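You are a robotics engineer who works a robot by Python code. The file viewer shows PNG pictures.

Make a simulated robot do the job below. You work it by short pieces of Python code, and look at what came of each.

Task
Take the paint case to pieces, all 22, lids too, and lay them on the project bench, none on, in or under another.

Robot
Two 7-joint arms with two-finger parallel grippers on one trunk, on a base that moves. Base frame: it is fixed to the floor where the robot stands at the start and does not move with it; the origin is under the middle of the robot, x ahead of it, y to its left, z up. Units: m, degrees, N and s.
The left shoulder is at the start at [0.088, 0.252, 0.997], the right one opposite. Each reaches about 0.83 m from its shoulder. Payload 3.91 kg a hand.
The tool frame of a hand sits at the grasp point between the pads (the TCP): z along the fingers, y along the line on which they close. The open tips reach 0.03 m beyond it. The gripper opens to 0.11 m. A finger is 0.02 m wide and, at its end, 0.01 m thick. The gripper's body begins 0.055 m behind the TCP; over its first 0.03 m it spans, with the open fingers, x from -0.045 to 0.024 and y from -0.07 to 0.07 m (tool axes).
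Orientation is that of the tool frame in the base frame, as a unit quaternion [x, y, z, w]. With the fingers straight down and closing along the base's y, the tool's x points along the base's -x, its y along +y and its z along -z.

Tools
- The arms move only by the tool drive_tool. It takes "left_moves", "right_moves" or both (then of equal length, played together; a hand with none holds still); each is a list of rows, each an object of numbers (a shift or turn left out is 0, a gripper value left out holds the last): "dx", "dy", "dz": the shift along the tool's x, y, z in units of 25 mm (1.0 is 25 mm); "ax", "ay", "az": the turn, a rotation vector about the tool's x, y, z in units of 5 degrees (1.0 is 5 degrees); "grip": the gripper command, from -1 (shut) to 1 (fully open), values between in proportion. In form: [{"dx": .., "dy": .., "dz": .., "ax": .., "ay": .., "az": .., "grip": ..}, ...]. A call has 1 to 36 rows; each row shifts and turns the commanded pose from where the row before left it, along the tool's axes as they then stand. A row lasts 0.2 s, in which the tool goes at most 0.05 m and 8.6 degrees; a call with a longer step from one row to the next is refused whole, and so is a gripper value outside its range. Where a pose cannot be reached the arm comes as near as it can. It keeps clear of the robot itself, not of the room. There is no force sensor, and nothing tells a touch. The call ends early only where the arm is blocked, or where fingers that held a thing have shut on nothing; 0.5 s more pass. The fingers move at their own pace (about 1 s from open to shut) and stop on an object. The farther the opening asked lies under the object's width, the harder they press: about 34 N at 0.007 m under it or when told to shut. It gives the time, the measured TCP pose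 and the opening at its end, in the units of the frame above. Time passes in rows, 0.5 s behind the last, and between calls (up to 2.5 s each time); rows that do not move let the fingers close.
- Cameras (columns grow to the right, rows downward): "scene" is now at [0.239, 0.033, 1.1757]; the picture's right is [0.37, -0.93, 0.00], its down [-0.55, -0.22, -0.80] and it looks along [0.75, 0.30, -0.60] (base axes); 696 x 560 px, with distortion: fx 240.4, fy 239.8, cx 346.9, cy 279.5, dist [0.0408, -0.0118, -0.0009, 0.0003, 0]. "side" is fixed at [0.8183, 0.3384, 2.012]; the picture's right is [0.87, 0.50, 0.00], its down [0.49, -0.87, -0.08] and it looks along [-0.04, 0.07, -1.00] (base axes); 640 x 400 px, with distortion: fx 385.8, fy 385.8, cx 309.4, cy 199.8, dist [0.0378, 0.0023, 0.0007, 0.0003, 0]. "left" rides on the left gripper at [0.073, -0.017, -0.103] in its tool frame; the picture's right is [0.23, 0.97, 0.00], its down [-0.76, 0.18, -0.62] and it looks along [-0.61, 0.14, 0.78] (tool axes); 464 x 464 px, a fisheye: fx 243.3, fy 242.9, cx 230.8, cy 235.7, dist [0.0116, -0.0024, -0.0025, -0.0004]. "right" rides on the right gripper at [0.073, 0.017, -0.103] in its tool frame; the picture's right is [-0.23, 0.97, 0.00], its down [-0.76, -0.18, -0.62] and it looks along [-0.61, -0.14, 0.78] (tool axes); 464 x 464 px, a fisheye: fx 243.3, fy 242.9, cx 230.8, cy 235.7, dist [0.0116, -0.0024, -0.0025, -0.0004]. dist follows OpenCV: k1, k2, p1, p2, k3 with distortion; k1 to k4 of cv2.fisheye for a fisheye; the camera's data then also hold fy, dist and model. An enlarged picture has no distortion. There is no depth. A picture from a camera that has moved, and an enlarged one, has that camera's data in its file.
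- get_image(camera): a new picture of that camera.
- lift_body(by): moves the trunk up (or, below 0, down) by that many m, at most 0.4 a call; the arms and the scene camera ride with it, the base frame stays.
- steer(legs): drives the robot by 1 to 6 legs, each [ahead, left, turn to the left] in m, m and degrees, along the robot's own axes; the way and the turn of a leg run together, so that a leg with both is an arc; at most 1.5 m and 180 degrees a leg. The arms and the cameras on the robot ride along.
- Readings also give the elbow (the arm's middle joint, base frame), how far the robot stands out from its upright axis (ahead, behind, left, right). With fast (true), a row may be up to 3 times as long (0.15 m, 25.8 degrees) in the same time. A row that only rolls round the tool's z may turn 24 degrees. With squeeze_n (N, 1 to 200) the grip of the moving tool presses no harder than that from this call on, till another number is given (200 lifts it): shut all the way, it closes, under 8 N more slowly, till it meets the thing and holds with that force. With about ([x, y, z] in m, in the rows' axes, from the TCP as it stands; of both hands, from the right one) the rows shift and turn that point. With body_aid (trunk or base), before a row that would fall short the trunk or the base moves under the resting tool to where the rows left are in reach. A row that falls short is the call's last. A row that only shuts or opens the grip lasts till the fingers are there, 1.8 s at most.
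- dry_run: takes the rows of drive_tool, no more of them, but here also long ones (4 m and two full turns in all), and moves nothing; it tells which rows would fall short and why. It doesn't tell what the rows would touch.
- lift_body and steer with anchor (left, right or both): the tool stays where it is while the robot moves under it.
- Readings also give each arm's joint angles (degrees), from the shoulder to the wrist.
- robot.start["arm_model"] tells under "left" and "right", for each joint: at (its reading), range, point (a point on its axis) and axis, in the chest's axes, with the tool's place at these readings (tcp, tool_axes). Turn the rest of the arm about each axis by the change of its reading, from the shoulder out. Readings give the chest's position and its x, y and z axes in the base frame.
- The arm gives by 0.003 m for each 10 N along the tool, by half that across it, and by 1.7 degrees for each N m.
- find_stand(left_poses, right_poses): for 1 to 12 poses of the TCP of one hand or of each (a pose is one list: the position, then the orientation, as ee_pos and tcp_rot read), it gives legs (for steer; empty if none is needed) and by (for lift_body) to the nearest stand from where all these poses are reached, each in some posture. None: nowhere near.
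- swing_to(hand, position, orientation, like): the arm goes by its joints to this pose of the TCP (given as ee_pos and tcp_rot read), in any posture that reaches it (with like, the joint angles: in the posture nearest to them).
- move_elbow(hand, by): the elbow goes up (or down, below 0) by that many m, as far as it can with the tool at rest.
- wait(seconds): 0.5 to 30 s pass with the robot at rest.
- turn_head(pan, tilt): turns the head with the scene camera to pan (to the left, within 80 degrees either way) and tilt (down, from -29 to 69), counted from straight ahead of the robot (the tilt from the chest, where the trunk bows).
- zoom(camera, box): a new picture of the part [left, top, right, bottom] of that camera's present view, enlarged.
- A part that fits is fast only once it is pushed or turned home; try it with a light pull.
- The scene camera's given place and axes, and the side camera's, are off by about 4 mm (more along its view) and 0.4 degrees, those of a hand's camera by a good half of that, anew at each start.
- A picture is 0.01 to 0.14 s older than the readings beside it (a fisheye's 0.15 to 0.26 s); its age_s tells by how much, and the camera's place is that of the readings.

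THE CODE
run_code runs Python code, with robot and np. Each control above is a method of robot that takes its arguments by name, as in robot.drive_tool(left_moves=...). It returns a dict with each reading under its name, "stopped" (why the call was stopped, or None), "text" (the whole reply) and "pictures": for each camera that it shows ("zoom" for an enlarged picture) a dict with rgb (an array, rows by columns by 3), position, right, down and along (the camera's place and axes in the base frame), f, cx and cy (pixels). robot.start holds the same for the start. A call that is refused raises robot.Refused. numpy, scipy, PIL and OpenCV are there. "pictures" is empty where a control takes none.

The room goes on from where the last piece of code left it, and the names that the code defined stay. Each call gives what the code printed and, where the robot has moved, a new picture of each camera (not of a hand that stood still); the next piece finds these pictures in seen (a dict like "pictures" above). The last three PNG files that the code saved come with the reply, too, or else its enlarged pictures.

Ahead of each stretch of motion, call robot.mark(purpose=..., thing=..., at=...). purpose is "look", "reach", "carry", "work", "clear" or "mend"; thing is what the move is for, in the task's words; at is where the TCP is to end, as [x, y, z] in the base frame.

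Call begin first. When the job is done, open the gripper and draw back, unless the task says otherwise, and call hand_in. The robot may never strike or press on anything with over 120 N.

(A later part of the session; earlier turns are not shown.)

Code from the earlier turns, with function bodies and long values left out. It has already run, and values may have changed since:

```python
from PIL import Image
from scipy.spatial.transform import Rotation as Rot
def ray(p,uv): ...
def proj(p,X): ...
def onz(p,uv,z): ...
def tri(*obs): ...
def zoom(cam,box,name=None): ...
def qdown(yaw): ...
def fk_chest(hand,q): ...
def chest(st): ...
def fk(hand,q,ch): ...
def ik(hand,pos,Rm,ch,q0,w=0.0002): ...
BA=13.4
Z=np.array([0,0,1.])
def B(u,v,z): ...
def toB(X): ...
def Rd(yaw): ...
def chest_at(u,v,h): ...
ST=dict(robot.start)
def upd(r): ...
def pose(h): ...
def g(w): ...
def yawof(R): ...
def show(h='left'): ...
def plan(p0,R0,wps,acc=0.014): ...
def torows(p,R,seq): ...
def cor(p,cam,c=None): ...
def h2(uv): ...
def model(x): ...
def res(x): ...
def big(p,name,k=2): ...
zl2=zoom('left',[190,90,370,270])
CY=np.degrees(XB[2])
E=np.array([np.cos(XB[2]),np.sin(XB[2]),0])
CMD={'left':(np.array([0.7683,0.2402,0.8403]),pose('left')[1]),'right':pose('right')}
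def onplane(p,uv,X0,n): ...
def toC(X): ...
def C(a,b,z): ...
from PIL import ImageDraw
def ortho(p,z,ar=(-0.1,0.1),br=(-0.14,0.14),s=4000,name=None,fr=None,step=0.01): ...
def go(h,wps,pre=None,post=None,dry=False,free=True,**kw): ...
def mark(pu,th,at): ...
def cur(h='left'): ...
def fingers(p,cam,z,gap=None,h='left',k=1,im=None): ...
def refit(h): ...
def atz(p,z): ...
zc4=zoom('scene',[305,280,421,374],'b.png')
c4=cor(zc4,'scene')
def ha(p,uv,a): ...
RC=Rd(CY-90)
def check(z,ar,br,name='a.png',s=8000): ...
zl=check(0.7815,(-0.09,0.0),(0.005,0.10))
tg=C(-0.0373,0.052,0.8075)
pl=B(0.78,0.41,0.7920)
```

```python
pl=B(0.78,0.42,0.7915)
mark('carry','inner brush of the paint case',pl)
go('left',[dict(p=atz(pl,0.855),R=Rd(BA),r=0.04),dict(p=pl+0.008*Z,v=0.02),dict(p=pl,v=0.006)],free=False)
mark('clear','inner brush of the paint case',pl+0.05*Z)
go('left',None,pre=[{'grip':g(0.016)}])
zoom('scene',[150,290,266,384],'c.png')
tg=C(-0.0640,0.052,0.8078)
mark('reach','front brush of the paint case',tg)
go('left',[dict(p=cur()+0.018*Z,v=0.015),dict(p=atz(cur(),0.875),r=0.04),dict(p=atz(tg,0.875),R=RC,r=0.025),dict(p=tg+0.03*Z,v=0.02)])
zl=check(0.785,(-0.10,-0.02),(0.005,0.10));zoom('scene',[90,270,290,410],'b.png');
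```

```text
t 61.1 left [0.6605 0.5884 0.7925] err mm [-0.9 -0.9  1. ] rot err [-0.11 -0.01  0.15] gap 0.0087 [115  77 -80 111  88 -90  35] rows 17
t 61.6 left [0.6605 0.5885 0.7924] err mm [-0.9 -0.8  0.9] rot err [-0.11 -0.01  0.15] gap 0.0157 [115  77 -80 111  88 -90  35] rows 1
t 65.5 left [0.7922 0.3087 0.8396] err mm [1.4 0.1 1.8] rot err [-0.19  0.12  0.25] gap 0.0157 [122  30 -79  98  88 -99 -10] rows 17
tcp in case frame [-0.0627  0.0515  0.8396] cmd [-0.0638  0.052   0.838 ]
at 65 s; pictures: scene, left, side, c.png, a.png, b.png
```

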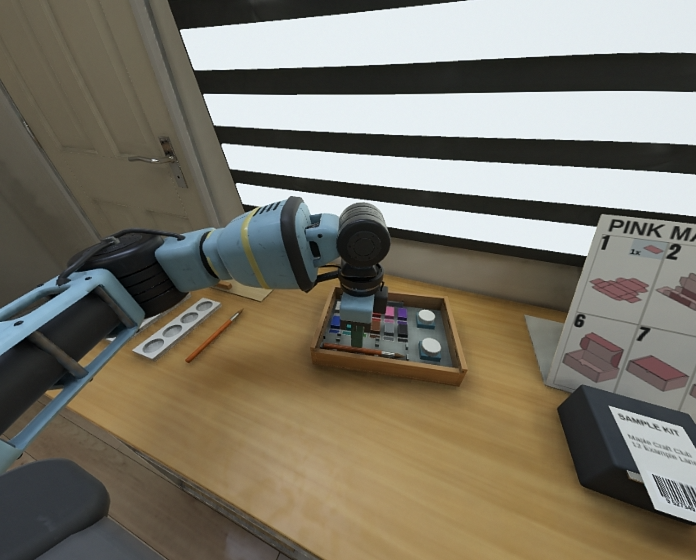

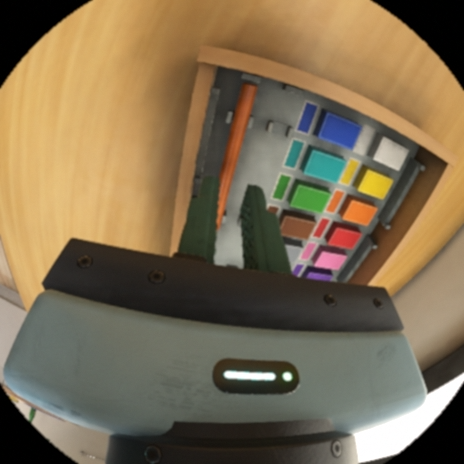

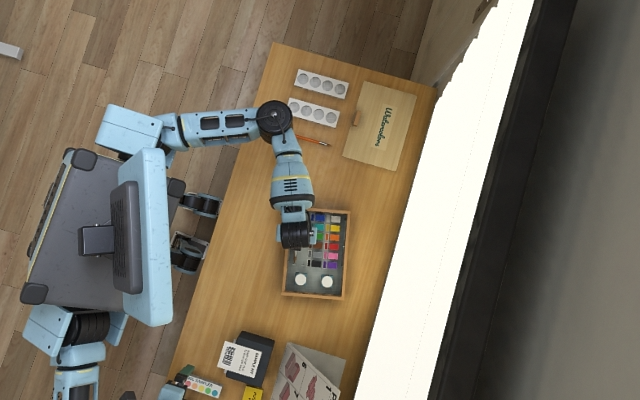

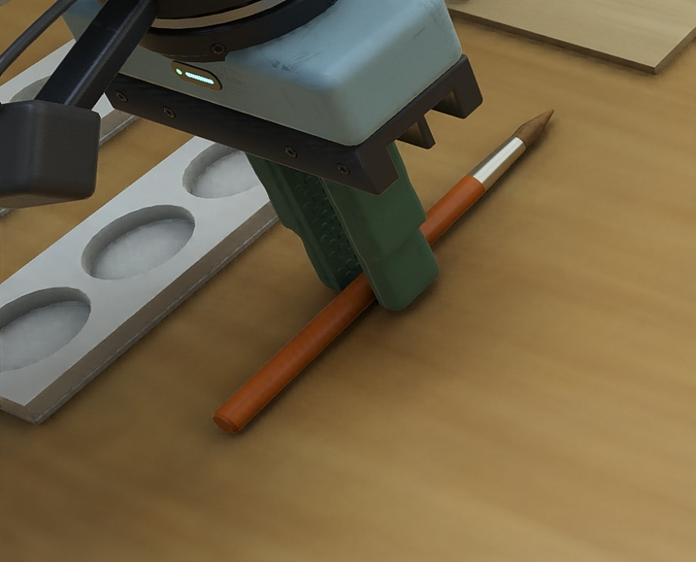

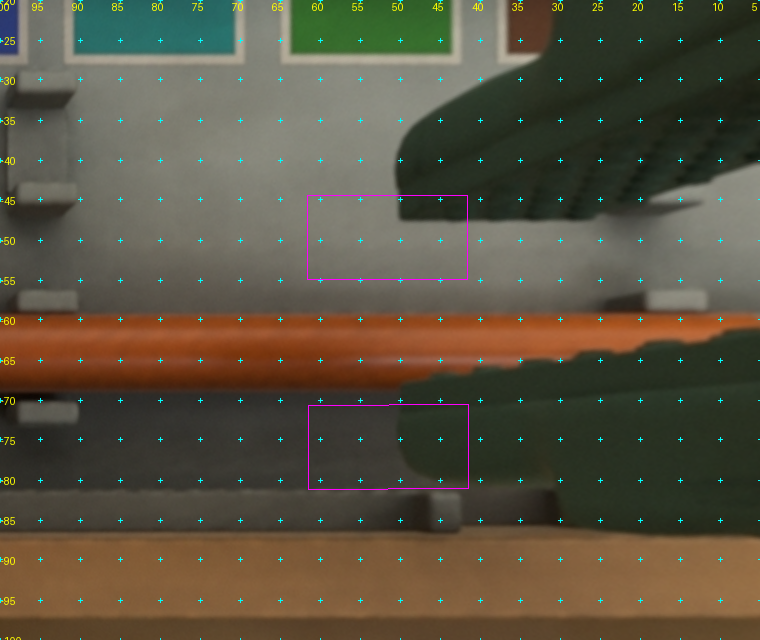

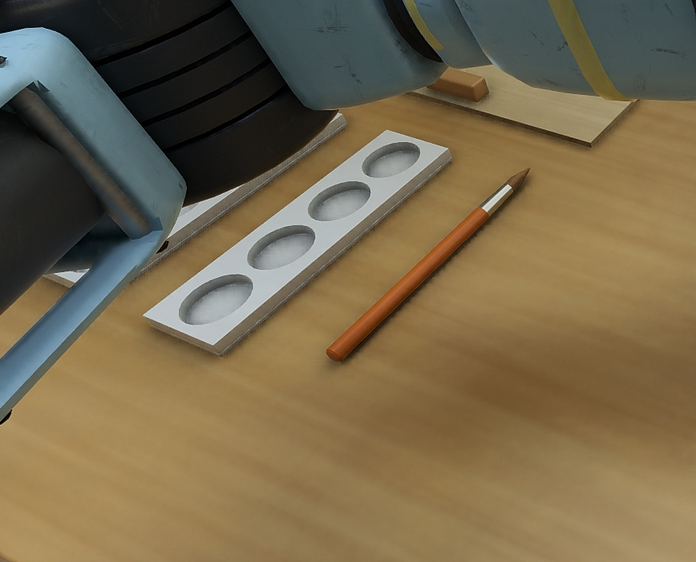

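```python
tg=C(-0.0633,0.052,0.8075)
go('left',[dict(p=tg,R=RC,v=0.009)])
assert abs(pose('left')[0][2]-tg[2])<0.003
go('left',None,pre=[{'grip':-1}],squeeze_n=15)
assert 0.006<ST['left_finger_gap']<0.012
pl=B(0.78,0.36,0.7915)
mark('carry','front brush of the paint case',pl)
go('left',[dict(p=tg+0.012*Z-0.0008*E,v=0.01),dict(p=tg+0.07*Z,v=0.03,r=0.025),dict(p=atz(pl,0.86),R=Rd(BA),r=0.035),dict(p=pl+0.008*Z,v=0.02),dict(p=pl,v=0.006)],free=False)
mark('clear','front brush of the paint case',pl+0.05*Z)
go('left',None,pre=[{'grip':g(0.018)}])
zoom('scene',[150,290,296,404],'c.png')
zs4=zoom('side',[262,206,368,272]);ortho(cor(zs4,'side'),0.785,br=(-0.07,0.14),name='a.png');zc4=zoom('scene',[305,280,421,374],'b.png')
```

```text
t 66.6 left [0.7897 0.3086 0.8071] err mm [-1.8 -0.3 -0.4] rot err [-0.19  0.12  0.25] gap 0.0157 [119  31 -81  99  85 -96  -9] rows 4
t 67.4 left [0.7906 0.3084 0.8077] err mm [-0.7 -0.4  0.2] rot err [-0.21  0.27  0.07] gap 0.0086 [119  31 -81  99  85 -97 -10] rows 1
t 71.7 left [0.6741 0.5318 0.7917] err mm [-1.2  0.8  0.2] rot err [-0.1  -0.13 -0.07] gap 0.0086 [114  71 -78 116  86 -92  45] rows 20
t 72.3 left [0.674  0.5318 0.7918] err mm [-1.3  0.8  0.3] rot err [-0.1  -0.13 -0.07] gap 0.0176 [114  71 -78 116  86 -92  45] rows 1
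at 72 s; pictures: scene, left, side, c.png, a.png, b.png
```

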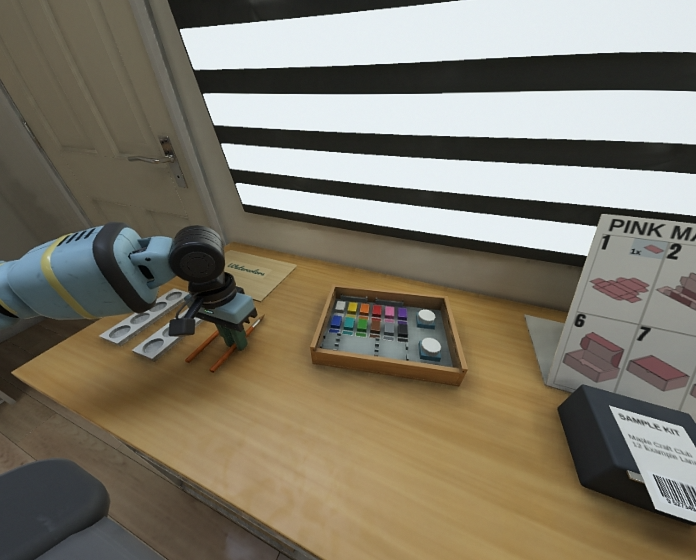

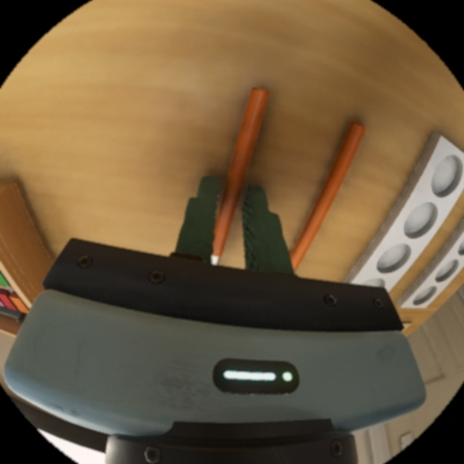

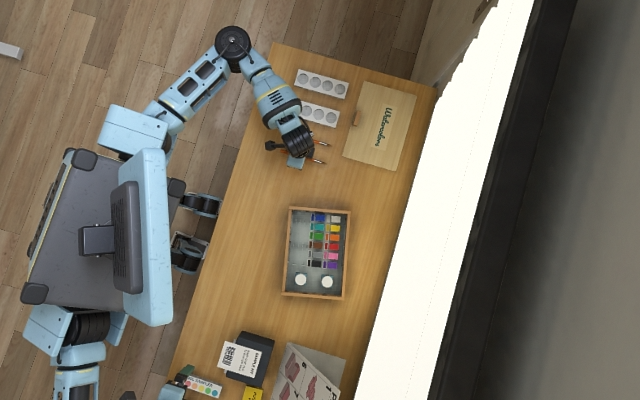

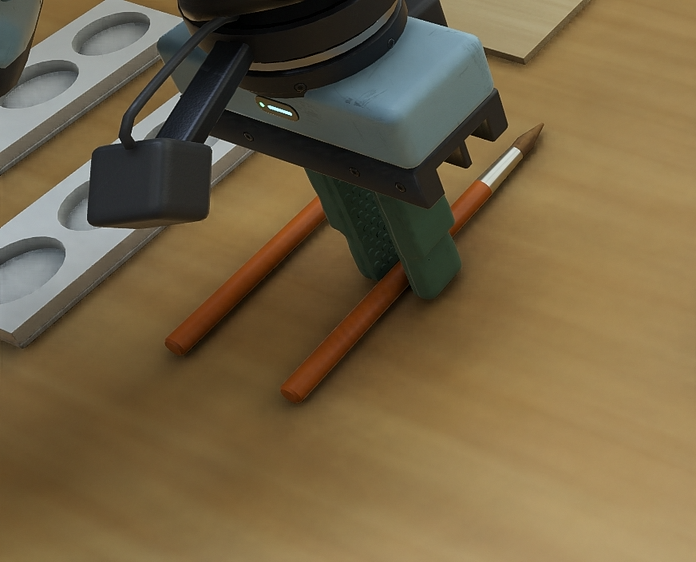

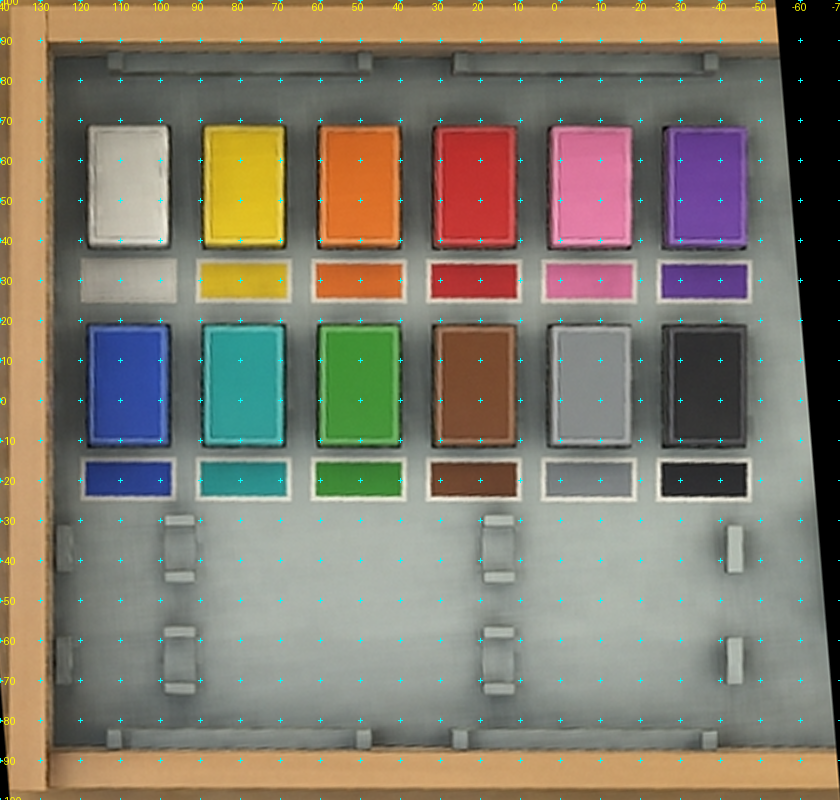

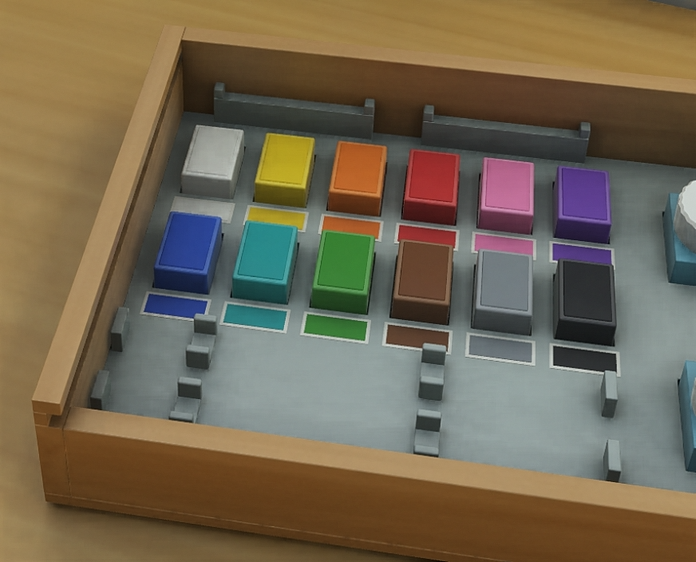

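```python
PB=[0.1072,0.079,0.0502,0.0214,-0.0074,-0.0362];PV=[0.23,0.175,0.12,0.065,0.01,-0.045]
ZG=0.8080
tg=C(0.0035,PB[0],ZG)
mark('reach','blue paint pan',tg)
go('left',[dict(p=cur()+0.018*Z,v=0.015),dict(p=atz(cur(),0.875),r=0.035),dict(p=atz(tg,0.875),R=RC,r=0.025,w=0.038),dict(p=tg+0.016*Z,v=0.02),dict(p=tg,v=0.008)])
assert abs(pose('left')[0][2]-tg[2])<0.003
check(0.7855,(-0.035,0.045),(PB[0]-0.04,PB[0]+0.035))
go('left',None,pre=[{'grip':-1}],squeeze_n=15)
assert 0.026<ST['left_finger_gap']<0.033
mark('carry','blue paint pan',B(0.665,PV[0],0.801))
go('left',[dict(p=tg+0.014*Z,v=0.009),dict(p=tg+0.06*Z,v=0.025)])
zc5=zoom('scene',[295,260,411,374],'b.png');print(toC(pose('left')[0]))
zl5=zoom('left',[170,120,300,250]);big(zl5,'c.png')
```

```text
t 76.8 left [0.8289 0.3864 0.808 ] err mm [ 0.1 -0.7  0. ] rot err [-0.06 -0.1   0.16] gap 0.0377 [119  35 -79  89  84 -96 -24] rows 20
tcp in case frame [0.0033 0.1066 0.808 ] cmd [0.0035 0.1071 0.808 ]
t 77.9 left [0.8291 0.3865 0.8079] err mm [ 0.3 -0.5 -0.1] rot err [-0.05 -0.09  0.14] gap 0.0293 [119  35 -79  89  84 -96 -24] rows 1
t 79.3 left [0.8297 0.3886 0.8675] err mm [ 0.9  1.5 -0.5] rot err [ 0.04 -0.15  0.14] gap 0.0293 [ 124   35  -77   88   88 -102  -24] rows 5
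[0.005  0.1082 0.8675]
at 79 s; pictures: scene, left, side, a.png, b.png, c.png
```

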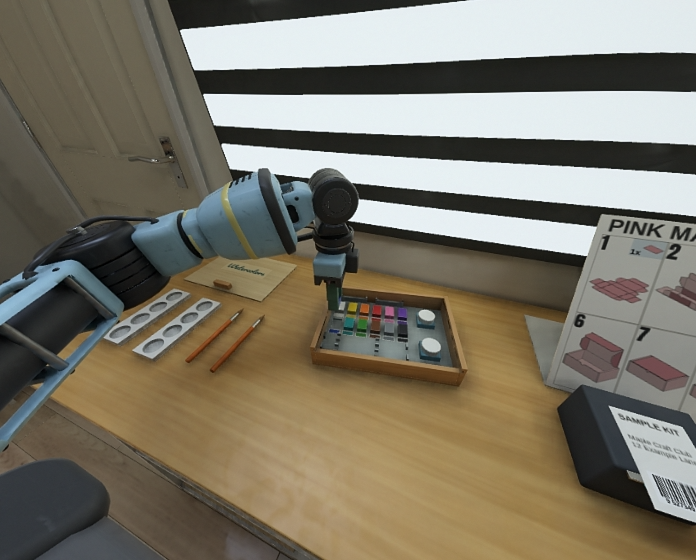

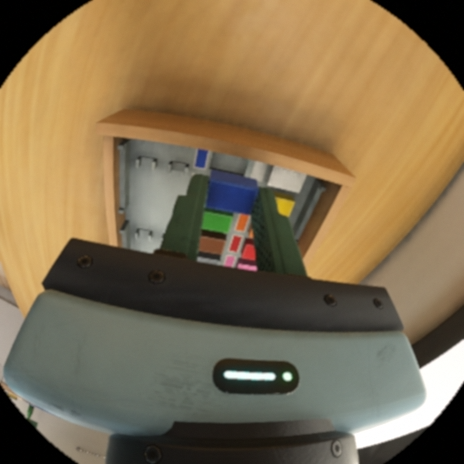

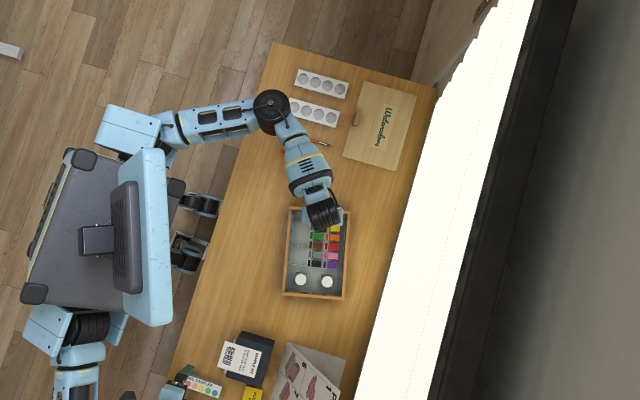

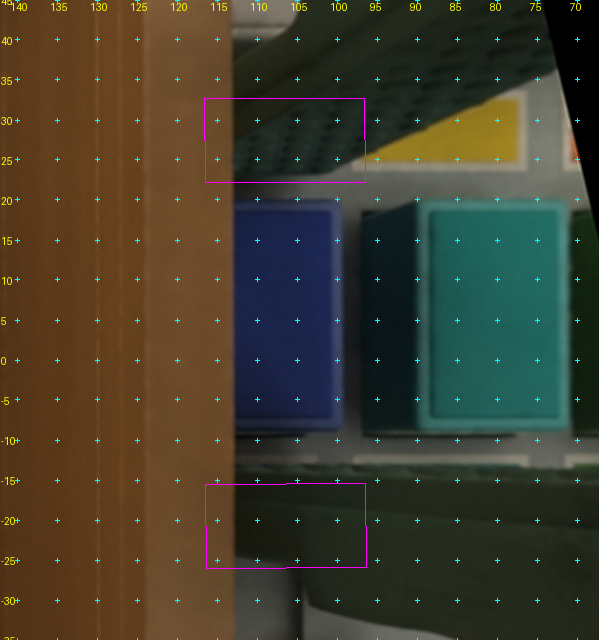

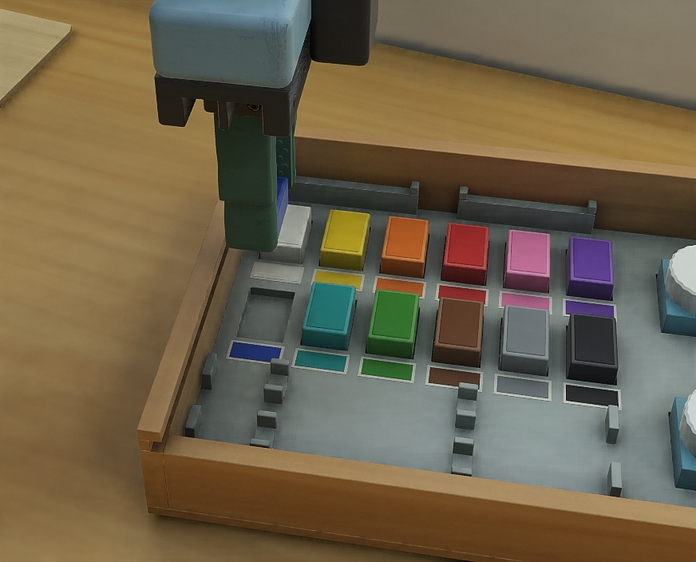

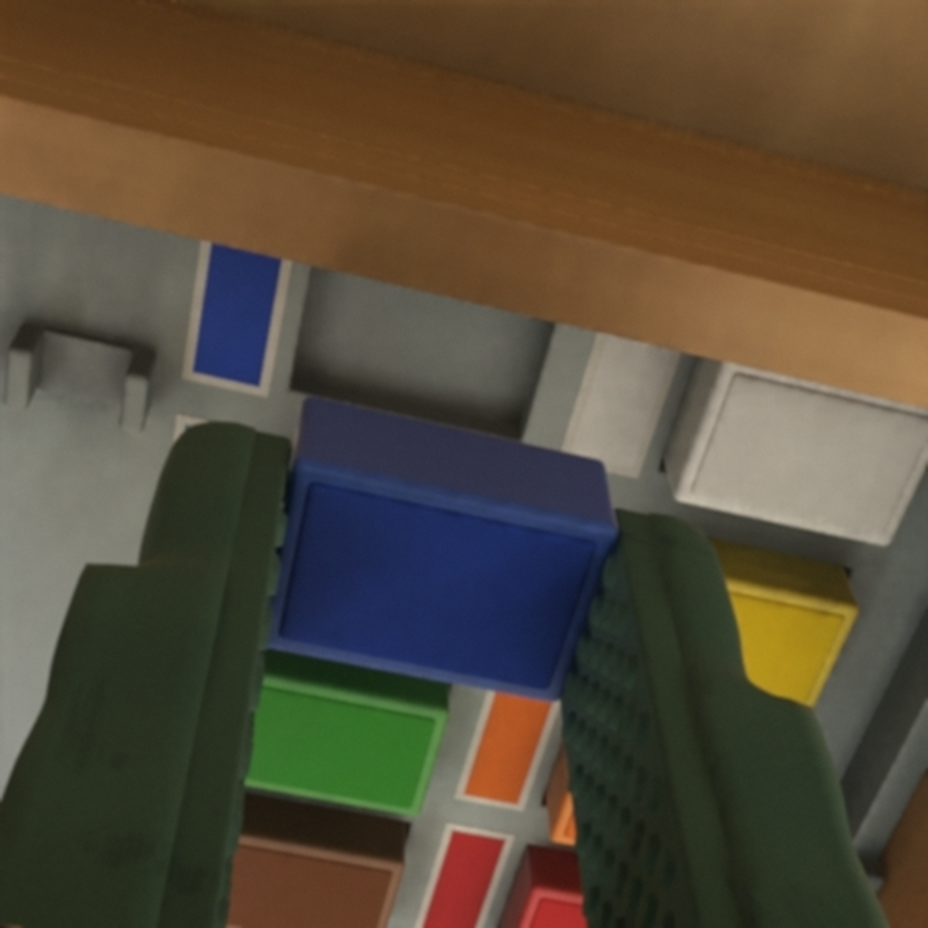

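```python
pp,R=pose('left');q=cor(zl5,'left')
for xt in (0.0095,0.0105,0.0115):
    print(xt,[R.inv().apply(onplane(q,uv,pp+R.apply([xt,0,0]),R.apply([1,0,0]))-pp) for uv in [(304,396),(604,460),(293,464),(618,528)]])
print([R.inv().apply(onplane(q,uv,pp+R.apply([0,0,0.0225]),R.apply([0,0,1]))-pp) for uv in [(293,464),(618,528),(268,647),(558,700)]])
print('socket',ha(cor(zc5,'scene'),(272,290),0.0194),ha(cor(zc5,'scene'),(272,299),0.0194))
zc6=zoom('scene',[322,305,362,340],'b.png')
```

```text
0.0095 [array([ 0.0095,  0.0112, -0.0163]), array([ 0.0095,  0.0575, -0.018 ]), array([ 0.0095,  0.0084, -0.0314]), array([ 0.0095,  0.0533, -0.0326])]
0.0105 [array([ 0.0105,  0.0108, -0.0178]), array([ 0.0105,  0.0563, -0.0194]), array([ 0.0105,  0.008 , -0.0326]), array([ 0.0105,  0.0522, -0.0338])]
0.0115 [array([ 0.0115,  0.0103, -0.0192]), array([ 0.0115,  0.0551, -0.0208]), array([ 0.0115,  0.0076, -0.0338]), array([ 0.0115,  0.0511, -0.035 ])]
[array([-0.0363,  0.0262,  0.0225]), array([-0.0381,  0.106 ,  0.0225]), array([-0.1021,  0.0387,  0.0225]), array([-0.1073,  0.1279,  0.0225])]
socket [0.0194 0.1083 0.7747] [0.0194 0.1084 0.7688]
at 79 s; pictures: b.png
```

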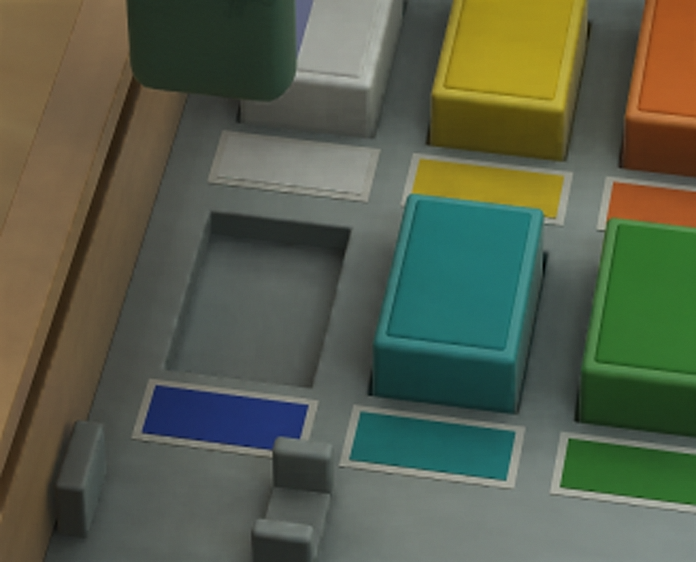

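```python
xt=0.0105
t=[R.inv().apply(onplane(q,h2(uv),pp+R.apply([xt,0,0]),R.apply([1,0,0]))-pp) for uv in [(304,396),(604,460),(293,464),(618,528)]];print(t)
print([R.inv().apply(onplane(q,h2(uv),pp+R.apply([0,0,0.0225]),R.apply([0,0,1]))-pp) for uv in [(293,464),(618,528),(268,647),(558,700)]])
sk=ha(cor(zc6,'scene'),(280,220),0.0194),ha(cor(zc6,'scene'),(280,244),0.0194);print(sk)
assert 0.766<sk[1][2]<0.771
ZP=0.7997;RB=Rd(BA-90)
def toolview(name,zt=0.0225,s=9000):
    pp,R=pose('left');zl=zoom('left',[170,120,300,250])
    fr=lambda a,b,z:pp+R.apply([a,-b,z])
    return ortho(cor(zl,'left'),zt,(-0.02,0.025),(-0.035,0.035),s=s,name=name,fr=fr,step=0.005)
toolview('a.png')
pl=B(0.665,PV[0],ZP)
go('left',[dict(p=atz(pl,0.862),R=RB,r=0.04),dict(p=pl+0.008*Z,v=0.02),dict(p=pl,v=0.006)],free=False)
mark('clear','blue paint pan',pl+0.05*Z)
go('left',None,pre=[{'grip':g(0.0385)}])
zoom('scene',[200,340,316,434],'c.png')
def reach_pan(tg,w=None,hover=0.0):
    w3=[dict(p=tg+0.016*Z,v=0.02),dict(p=tg,v=0.008)] if not hover else [dict(p=tg+hover*Z,v=0.02)]
    go('left',[dict(p=cur()+0.012*Z,v=0.015),dict(p=atz(cur(),0.868),r=0.045),dict(p=atz(tg,0.868),R=RC,r=0.025,w=w)]+w3)
    assert abs(pose('left')[0][2]-tg[2]-hover)<0.0035
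    print('case frame: read',toC(pose('left')[0]),'aim',toC(tg))
tg=C(0.0037,PB[1],ZG)
mark('reach','teal paint pan',tg)
reach_pan(tg);toolview('b.png');
```

```text
[array([ 0.0105, -0.0146,  0.0369]), array([0.0105, 0.0151, 0.0375]), array([ 0.0105, -0.0146,  0.0222]), array([0.0105, 0.0153, 0.0234])]
[array([ 0.0104, -0.0145,  0.0225]), array([0.0109, 0.015 , 0.0225]), array([-0.0087, -0.0136,  0.0225]), array([-0.0082,  0.0149,  0.0225])]
(array([0.0194, 0.108 , 0.775 ]), array([0.0194, 0.1081, 0.77  ]))
t 82.0 left [0.593  0.3779 0.7987] err mm [-0.6  0.  -1. ] rot err [-0.34  0.12  0.41] gap 0.0293 [113  62 -78 142  87 -95  -9] rows 12
t 82.6 left [0.5927 0.3779 0.7987] err mm [-0.9  0.  -1. ] rot err [ 0.04 -0.32  0.32] gap 0.0386 [113  62 -78 142  87 -95  -8] rows 1
t 85.9 left [0.8394 0.3611 0.8086] err mm [-1.5 -0.5  0.6] rot err [-0.1   0.06 -0.  ] gap 0.0386 [120  31 -81  86  84 -96 -23] rows 14
case frame: read [0.0022 0.0792 0.8086] aim [0.0037 0.079  0.808 ]
at 86 s; pictures: scene, left, side, a.png, c.png, b.png
```

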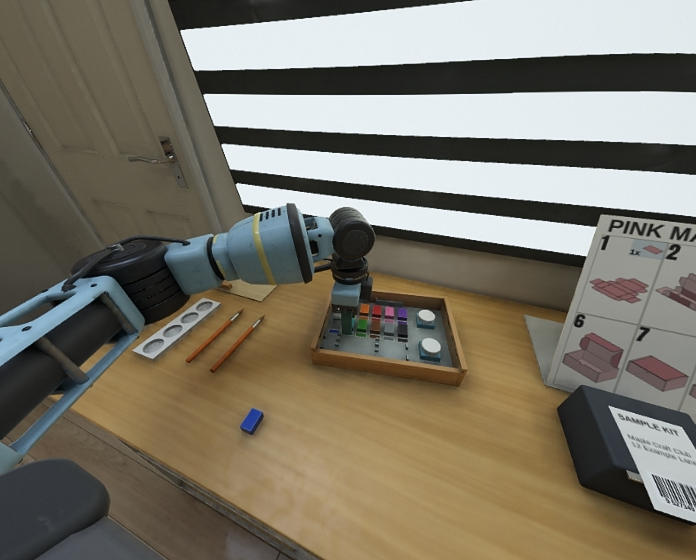

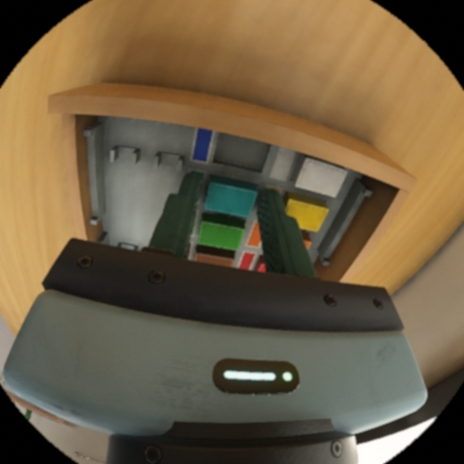

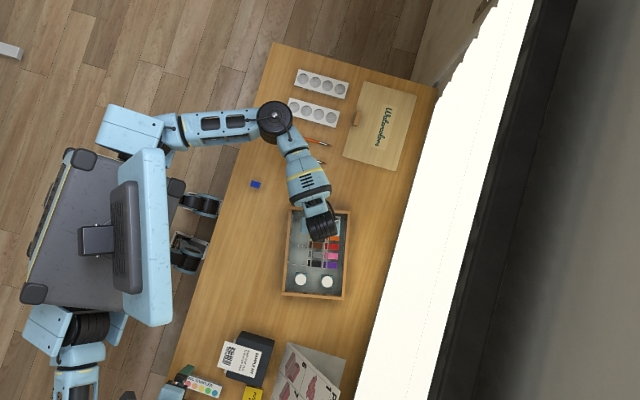

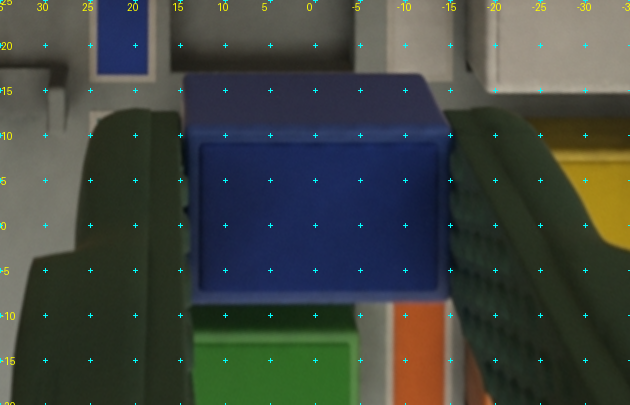

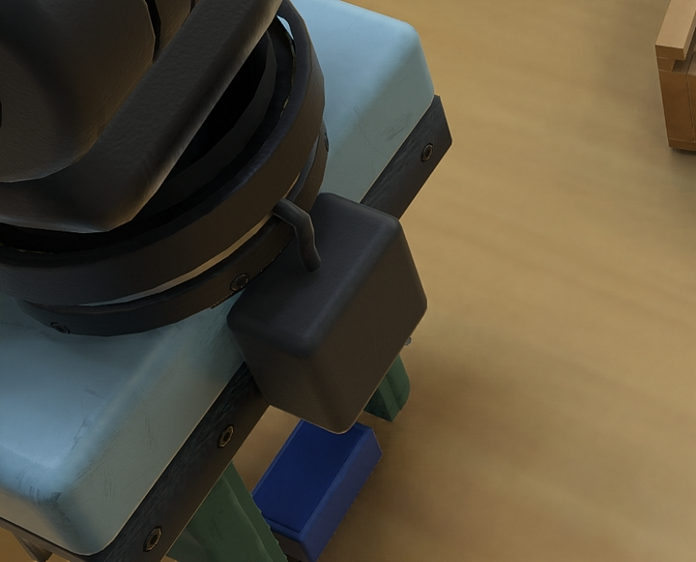

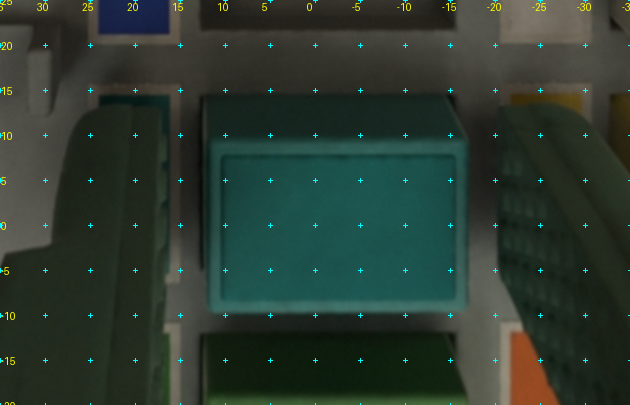

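```python
ZP=0.7987;BIAS=0.0018
def grab(shift=0.0,lo=0.026,hi=0.033,n=15):
    if abs(shift)>0.0006:
        p,R=CMD['left'];go('left',None,pre=[{'dy':shift/0.025},{'grip':-1}],squeeze_n=n);CMD['left']=(p+R.apply([0,shift,0]),R)
    else: go('left',None,pre=[{'grip':-1}],squeeze_n=n)
    assert lo<ST['left_finger_gap']<hi
def carry_pan(name,pl,w=0.0385):
    mark('carry',name,pl);p=cur()
    go('left',[dict(p=p+0.010*Z,v=0.009),dict(p=atz(p,0.875),v=0.03,r=0.022),dict(p=atz(pl,0.868),R=RB,r=0.045),dict(p=pl+0.008*Z,v=0.022),dict(p=pl,v=0.006)],free=False)
    assert 0.026<ST['left_finger_gap']<0.033
    mark('clear',name,pl+0.05*Z)
    go('left',None,pre=[{'grip':g(w)}])
grab(0.0018)
carry_pan('teal paint pan',B(0.665,PV[1],ZP))
tg=C(0.0037+BIAS,PB[2],ZG)
mark('reach','green paint pan',tg)
reach_pan(tg);tv=toolview('b.png');
```

```text
t 86.8 left [0.8422 0.3626 0.8076] err mm [ 1.5  1.1 -0.4] rot err [-0.12  0.21 -0.  ] gap 0.0293 [120  31 -81  85  84 -96 -24] rows 2
t 90.0 left [0.6075 0.3256 0.8005] err mm [1.2 1.3 1.8] rot err [ 0.09 -0.07 -0.  ] gap 0.0293 [115  50 -80 140  87 -97   1] rows 14
t 90.6 left [0.6073 0.3255 0.8004] err mm [1.  1.2 1.7] rot err [ 0.09 -0.07 -0.  ] gap 0.0384 [115  50 -80 140  87 -97   1] rows 1
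t 93.8 left [0.8552 0.3368 0.8066] err mm [ 0.6  0.6 -1.4] rot err [ 0.25 -0.03 -0.1 ] gap 0.0384 [119  26 -80  82  83 -96 -22] rows 14
case frame: read [0.0063 0.0505 0.8066] aim [0.0055 0.0502 0.808 ]
at 94 s; pictures: scene, left, side, b.png
```

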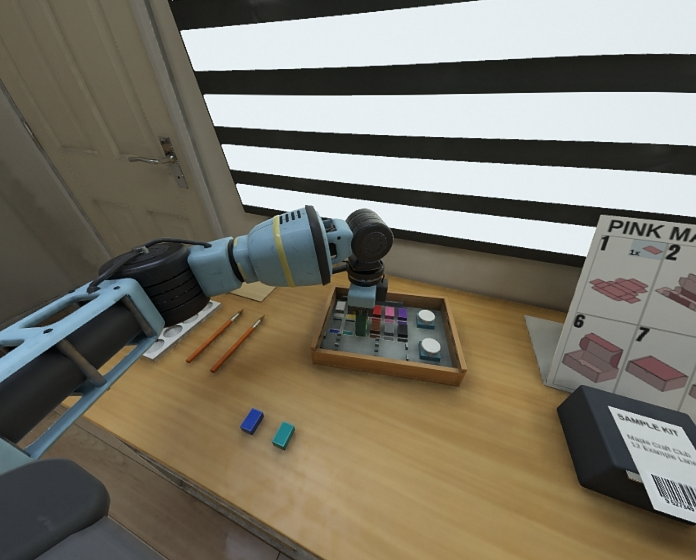

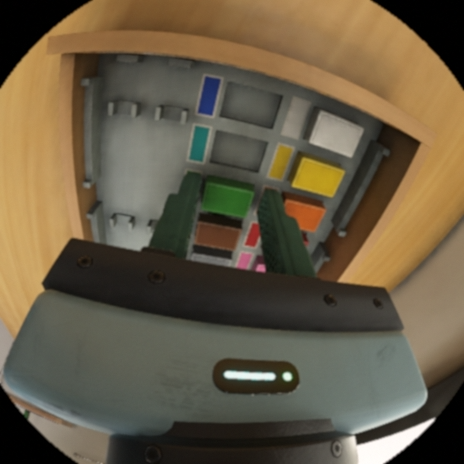

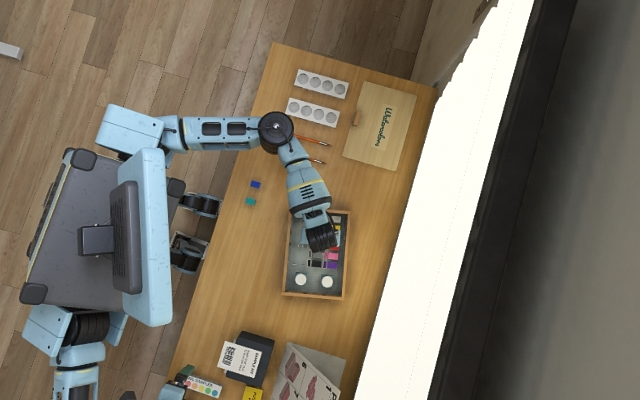

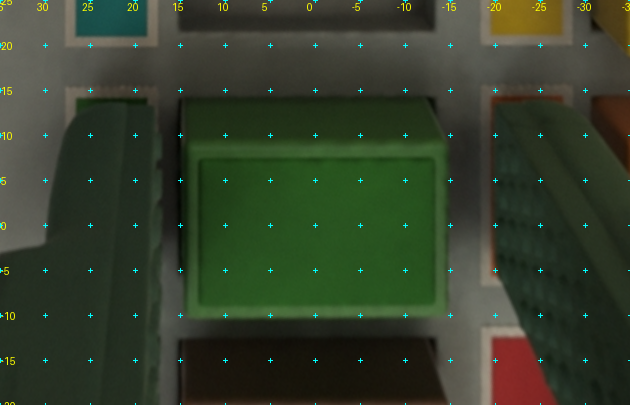

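```python
FN=['blue','teal','green','brown','grey','black'];tvs=[]
for i in (2,3,4):
    grab()
    carry_pan(FN[i]+' paint pan',B(0.665,PV[i],ZP))
    tg=C(0.0037+BIAS,PB[i+1],ZG)
    mark('reach',FN[i+1]+' paint pan',tg)
    reach_pan(tg);toolview('t%d.png'%i)
```

```text
t 94.8 left [0.8535 0.3366 0.8079] err mm [-1.2  0.3 -0. ] rot err [ 0.14  0.04 -0.15] gap 0.0293 [119  26 -80  82  83 -96 -22] rows 1
t 98.1 left [0.6193 0.2708 0.7975] err mm [ 0.2 -0.  -1.2] rot err [ 0.02 -0.16 -0.  ] gap 0.0293 [119  38 -85 136  87 -94   9] rows 14
t 98.6 left [0.6196 0.2707 0.7979] err mm [ 0.5 -0.1 -0.8] rot err [ 0.02 -0.16 -0.  ] gap 0.0381 [119  38 -85 136  87 -94   9] rows 1
t 101.9 left [0.8677 0.3101 0.8101] err mm [0.9 0.  2.1] rot err [-0.22 -0.13  0.16] gap 0.0381 [123  22 -84  78  86 -93 -22] rows 14
case frame: read [0.0064 0.021  0.8101] aim [0.0055 0.0214 0.808 ]
t 102.6 left [0.8665 0.3104 0.8112] err mm [-0.3  0.3  3.1] rot err [-0.24  0.04 -0.18] gap 0.0296 [123  22 -84  78  86 -94 -22] rows 1
t 105.9 left [0.633  0.2175 0.7996] err mm [1.2 0.2 0.9] rot err [-0.18  0.14  0.09] gap 0.0291 [120  27 -86 130  87 -94  14] rows 15
t 106.5 left [0.633  0.2176 0.7998] err mm [1.2 0.3 1.1] rot err [-0.18  0.14  0.09] gap 0.038 [120  27 -86 130  87 -94  14] rows 1
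t 109.7 left [0.8787 0.2826 0.8091] err mm [-0.2 -1.4  1.1] rot err [ 0.16  0.03 -0.16] gap 0.038 [123  17 -85  73  86 -93 -21] rows 14
case frame: read [ 0.0048 -0.0086  0.8091] aim [ 0.0055 -0.0074  0.808 ]
t 110.7 left [0.8787 0.2826 0.8092] err mm [-0.1 -1.3  1.1] rot err [ 0.15  0.03 -0.14] gap 0.0295 [123  17 -85  73  86 -93 -21] rows 1
t 114.2 left [0.6455 0.1658 0.801 ] err mm [0.9 2.  2.3] rot err [-0.14 -0.18 -0.16] gap 0.0295 [121  17 -87 123  87 -94  17] rows 15
t 114.7 left [0.6455 0.1656 0.801 ] err mm [0.9 1.8 2.3] rot err [-0.14 -0.18 -0.16] gap 0.0382 [121  17 -87 123  87 -94  17] rows 1
t 117.8 left [0.8921 0.2599 0.8095] err mm [1.1 2.1 1.5] rot err [-0.12 -0.19 -0.16] gap 0.0382 [123  12 -85  68  85 -93 -22] rows 14
case frame: read [ 0.0074 -0.0348  0.8095] aim [ 0.0055 -0.0362  0.808 ]
at 118 s; pictures: scene, left, side, t2.png, t3.png, t4.png
```

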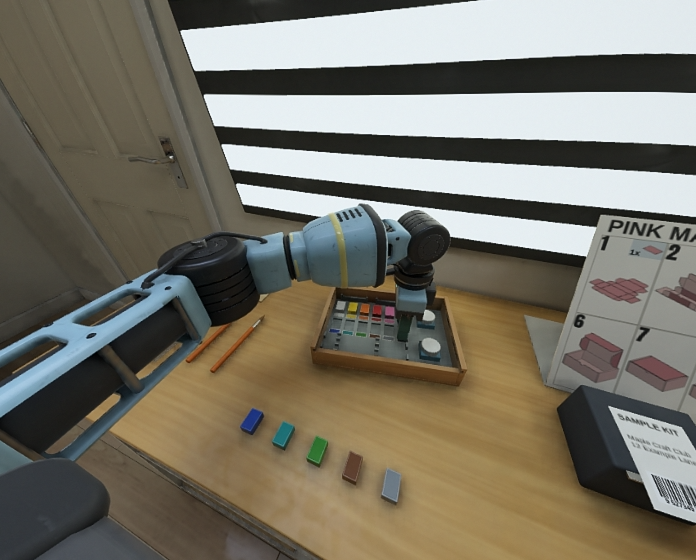

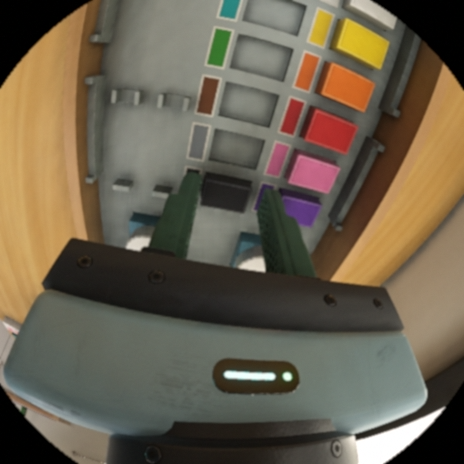

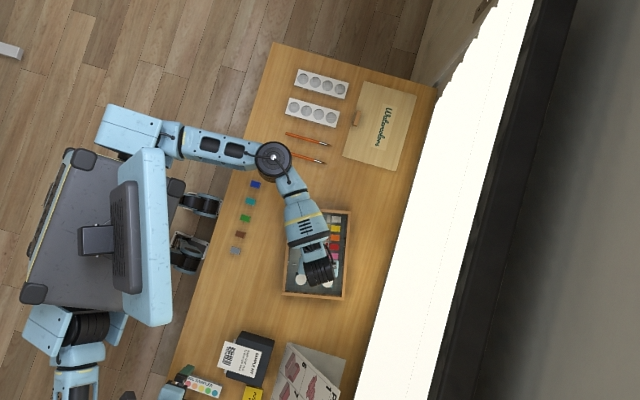

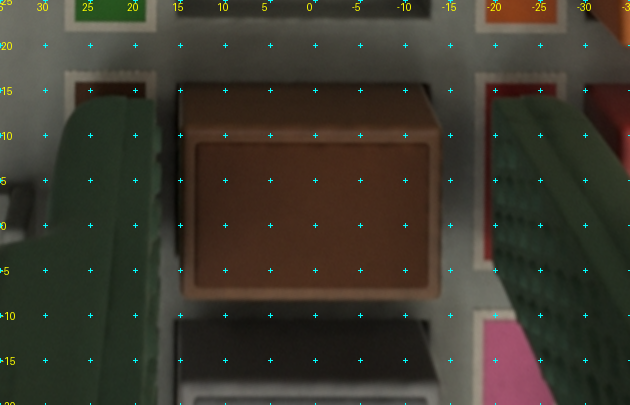

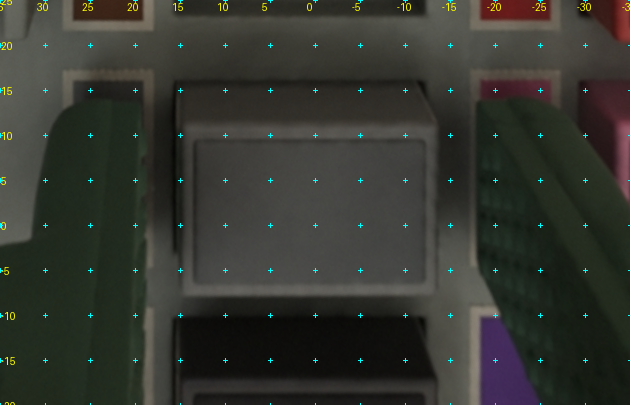

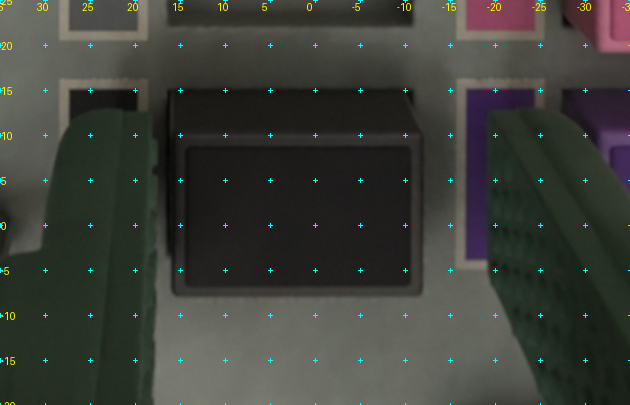

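```python
def intool(p):
    q=dict(p);q.update(position=np.array([0.0735,-0.017,-0.103]),right=np.array([0.2288,0.9735,0]),down=np.array([-0.7603,0.1788,-0.6245]),along=np.array([-0.608,0.1428,0.781]))
    q=cor(q,'left');q['position']=q['position']+TOFF;return q
TOFF=np.zeros(3)
t=np.array([onz(intool(zl5),h2(uv),0.0225) for uv in [(293,464),(618,528),(268,647),(558,700)]]);print(t)
TOFF[1]=-t[:,1].mean();print(TOFF)
print([onz(intool(zl2),h2(uv),0.03) for uv in [(553,620),(503,718)]],[onz(intool(zl5),h2(uv),0.03) for uv in [(289,437),(617,510)]])
def toolview(name,zt=0.0225,s=9000,xr=(-0.02,0.025),yr=(-0.035,0.035),box=[160,100,320,260]):
    zl=zoom('left',box)
    fr=lambda a,b,z:np.array([a,-b,z])
    arr=ortho(intool(zl),zt,xr,yr,s=s,name=name,fr=fr,step=0.005)
    im=Image.open(name);d=ImageDraw.Draw(im);gap=ST['left_finger_gap']
    for sg in(1,-1):
        d.line([((yr[1]+sg*(gap/2+b))*s,(xr[1]-a)*s) for a,b in[(-.01,0),(.01,0),(.01,.0105),(-.01,.0105),(-.01,0)]],fill=(255,0,255))
    im.save(name);return zl
zl=toolview('a.png',0.0235)
def tcp_from(p):
    M=Rot.from_matrix(np.stack([p['right'],p['down'],p['along']],1));N=Rot.from_matrix(np.array([[0.2288,0.9735,0],[-0.7603,0.1788,-0.6245],[-0.608,0.1428,0.781]]).T)
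    R=M*N.inv();return np.array(p['position'])-R.apply([0.0735,-0.017,-0.103]),R
print(toC(tcp_from(zl)[0]),toC(pose('left')[0]),toC(cur()))
zs4=zoom('side',[262,200,368,304]);ortho(cor(zs4,'side'),0.785,name='b.png');
```

```text
[[ 0.0108 -0.0132  0.0225]
 [ 0.0114  0.0163  0.0225]
 [-0.0082 -0.0122  0.0225]
 [-0.0077  0.0162  0.0225]]
[ 0.     -0.0018  0.    ]
[array([0.01  , 0.0555, 0.03  ]), array([-0.0091,  0.0559,  0.03  ])] [array([ 0.0097, -0.0157,  0.03  ]), array([0.0096, 0.0157, 0.03  ])]
[ 0.0071 -0.0356  0.8091] [ 0.0074 -0.0348  0.8095] [ 0.0056 -0.0362  0.8081]
at 118 s; pictures: a.png, b.png
```

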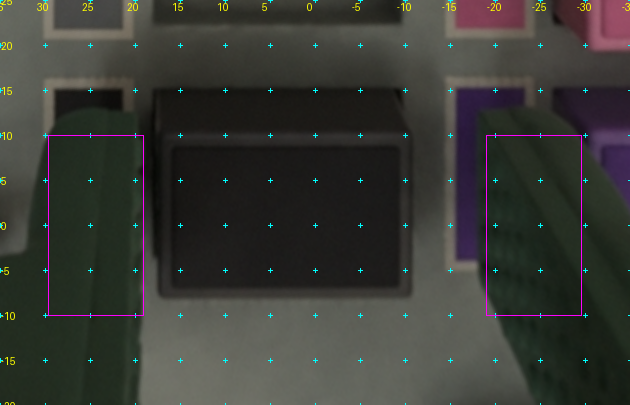

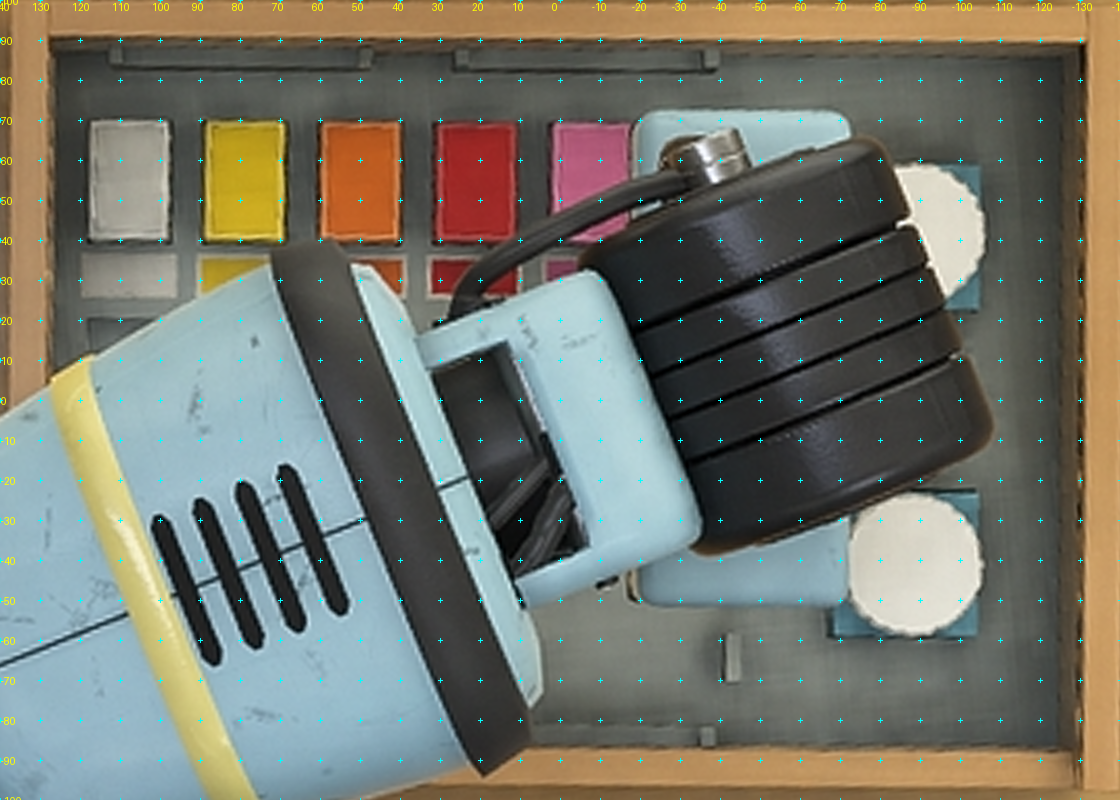

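```python
BIAS=0.0
grab(-0.003)
carry_pan('black paint pan',B(0.665,PV[5],ZP),w=0.0365)
zs4=zoom('side',[262,206,368,280]);ortho(cor(zs4,'side'),0.7855,ar=(0.02,0.1),br=(-0.07,0.14),s=5000,name='b.png')
BN=['white','yellow','orange','red','pink','purple']
tg=C(0.0525,PB[5],ZG)
mark('reach','purple paint pan',tg)
reach_pan(tg,hover=0.02)
zl=toolview('a.png',0.0425,xr=(-0.015,0.045));print(toC(tcp_from(zl)[0]))
```

```text
t 118.8 left [0.8895 0.2586 0.8097] err mm [-1.6  0.7  1.6] rot err [-0.33 -0.31  0.1 ] gap 0.0296 [123  12 -84  68  85 -93 -21] rows 2
t 122.2 left [0.6583 0.1106 0.8   ] err mm [1.  0.3 1.3] rot err [-0.25  0.05 -0.  ] gap 0.0296 [122   7 -88 114  87 -93  18] rows 15
t 122.8 left [0.6584 0.1106 0.8   ] err mm [1.1 0.3 1.3] rot err [-0.25  0.05 -0.  ] gap 0.0363 [122   7 -88 114  87 -93  18] rows 1
t 125.8 left [0.9325 0.2788 0.8277] err mm [-1.1  1.2 -0.3] rot err [ 0.  0. -0.] gap 0.0363 [125   6 -83  50  85 -94 -33] rows 13
case frame: read [ 0.052  -0.0347  0.8277] aim [ 0.0525 -0.0362  0.808 ]
[ 0.053  -0.0349  0.8265]
at 126 s; pictures: scene, left, side, b.png, a.png
```

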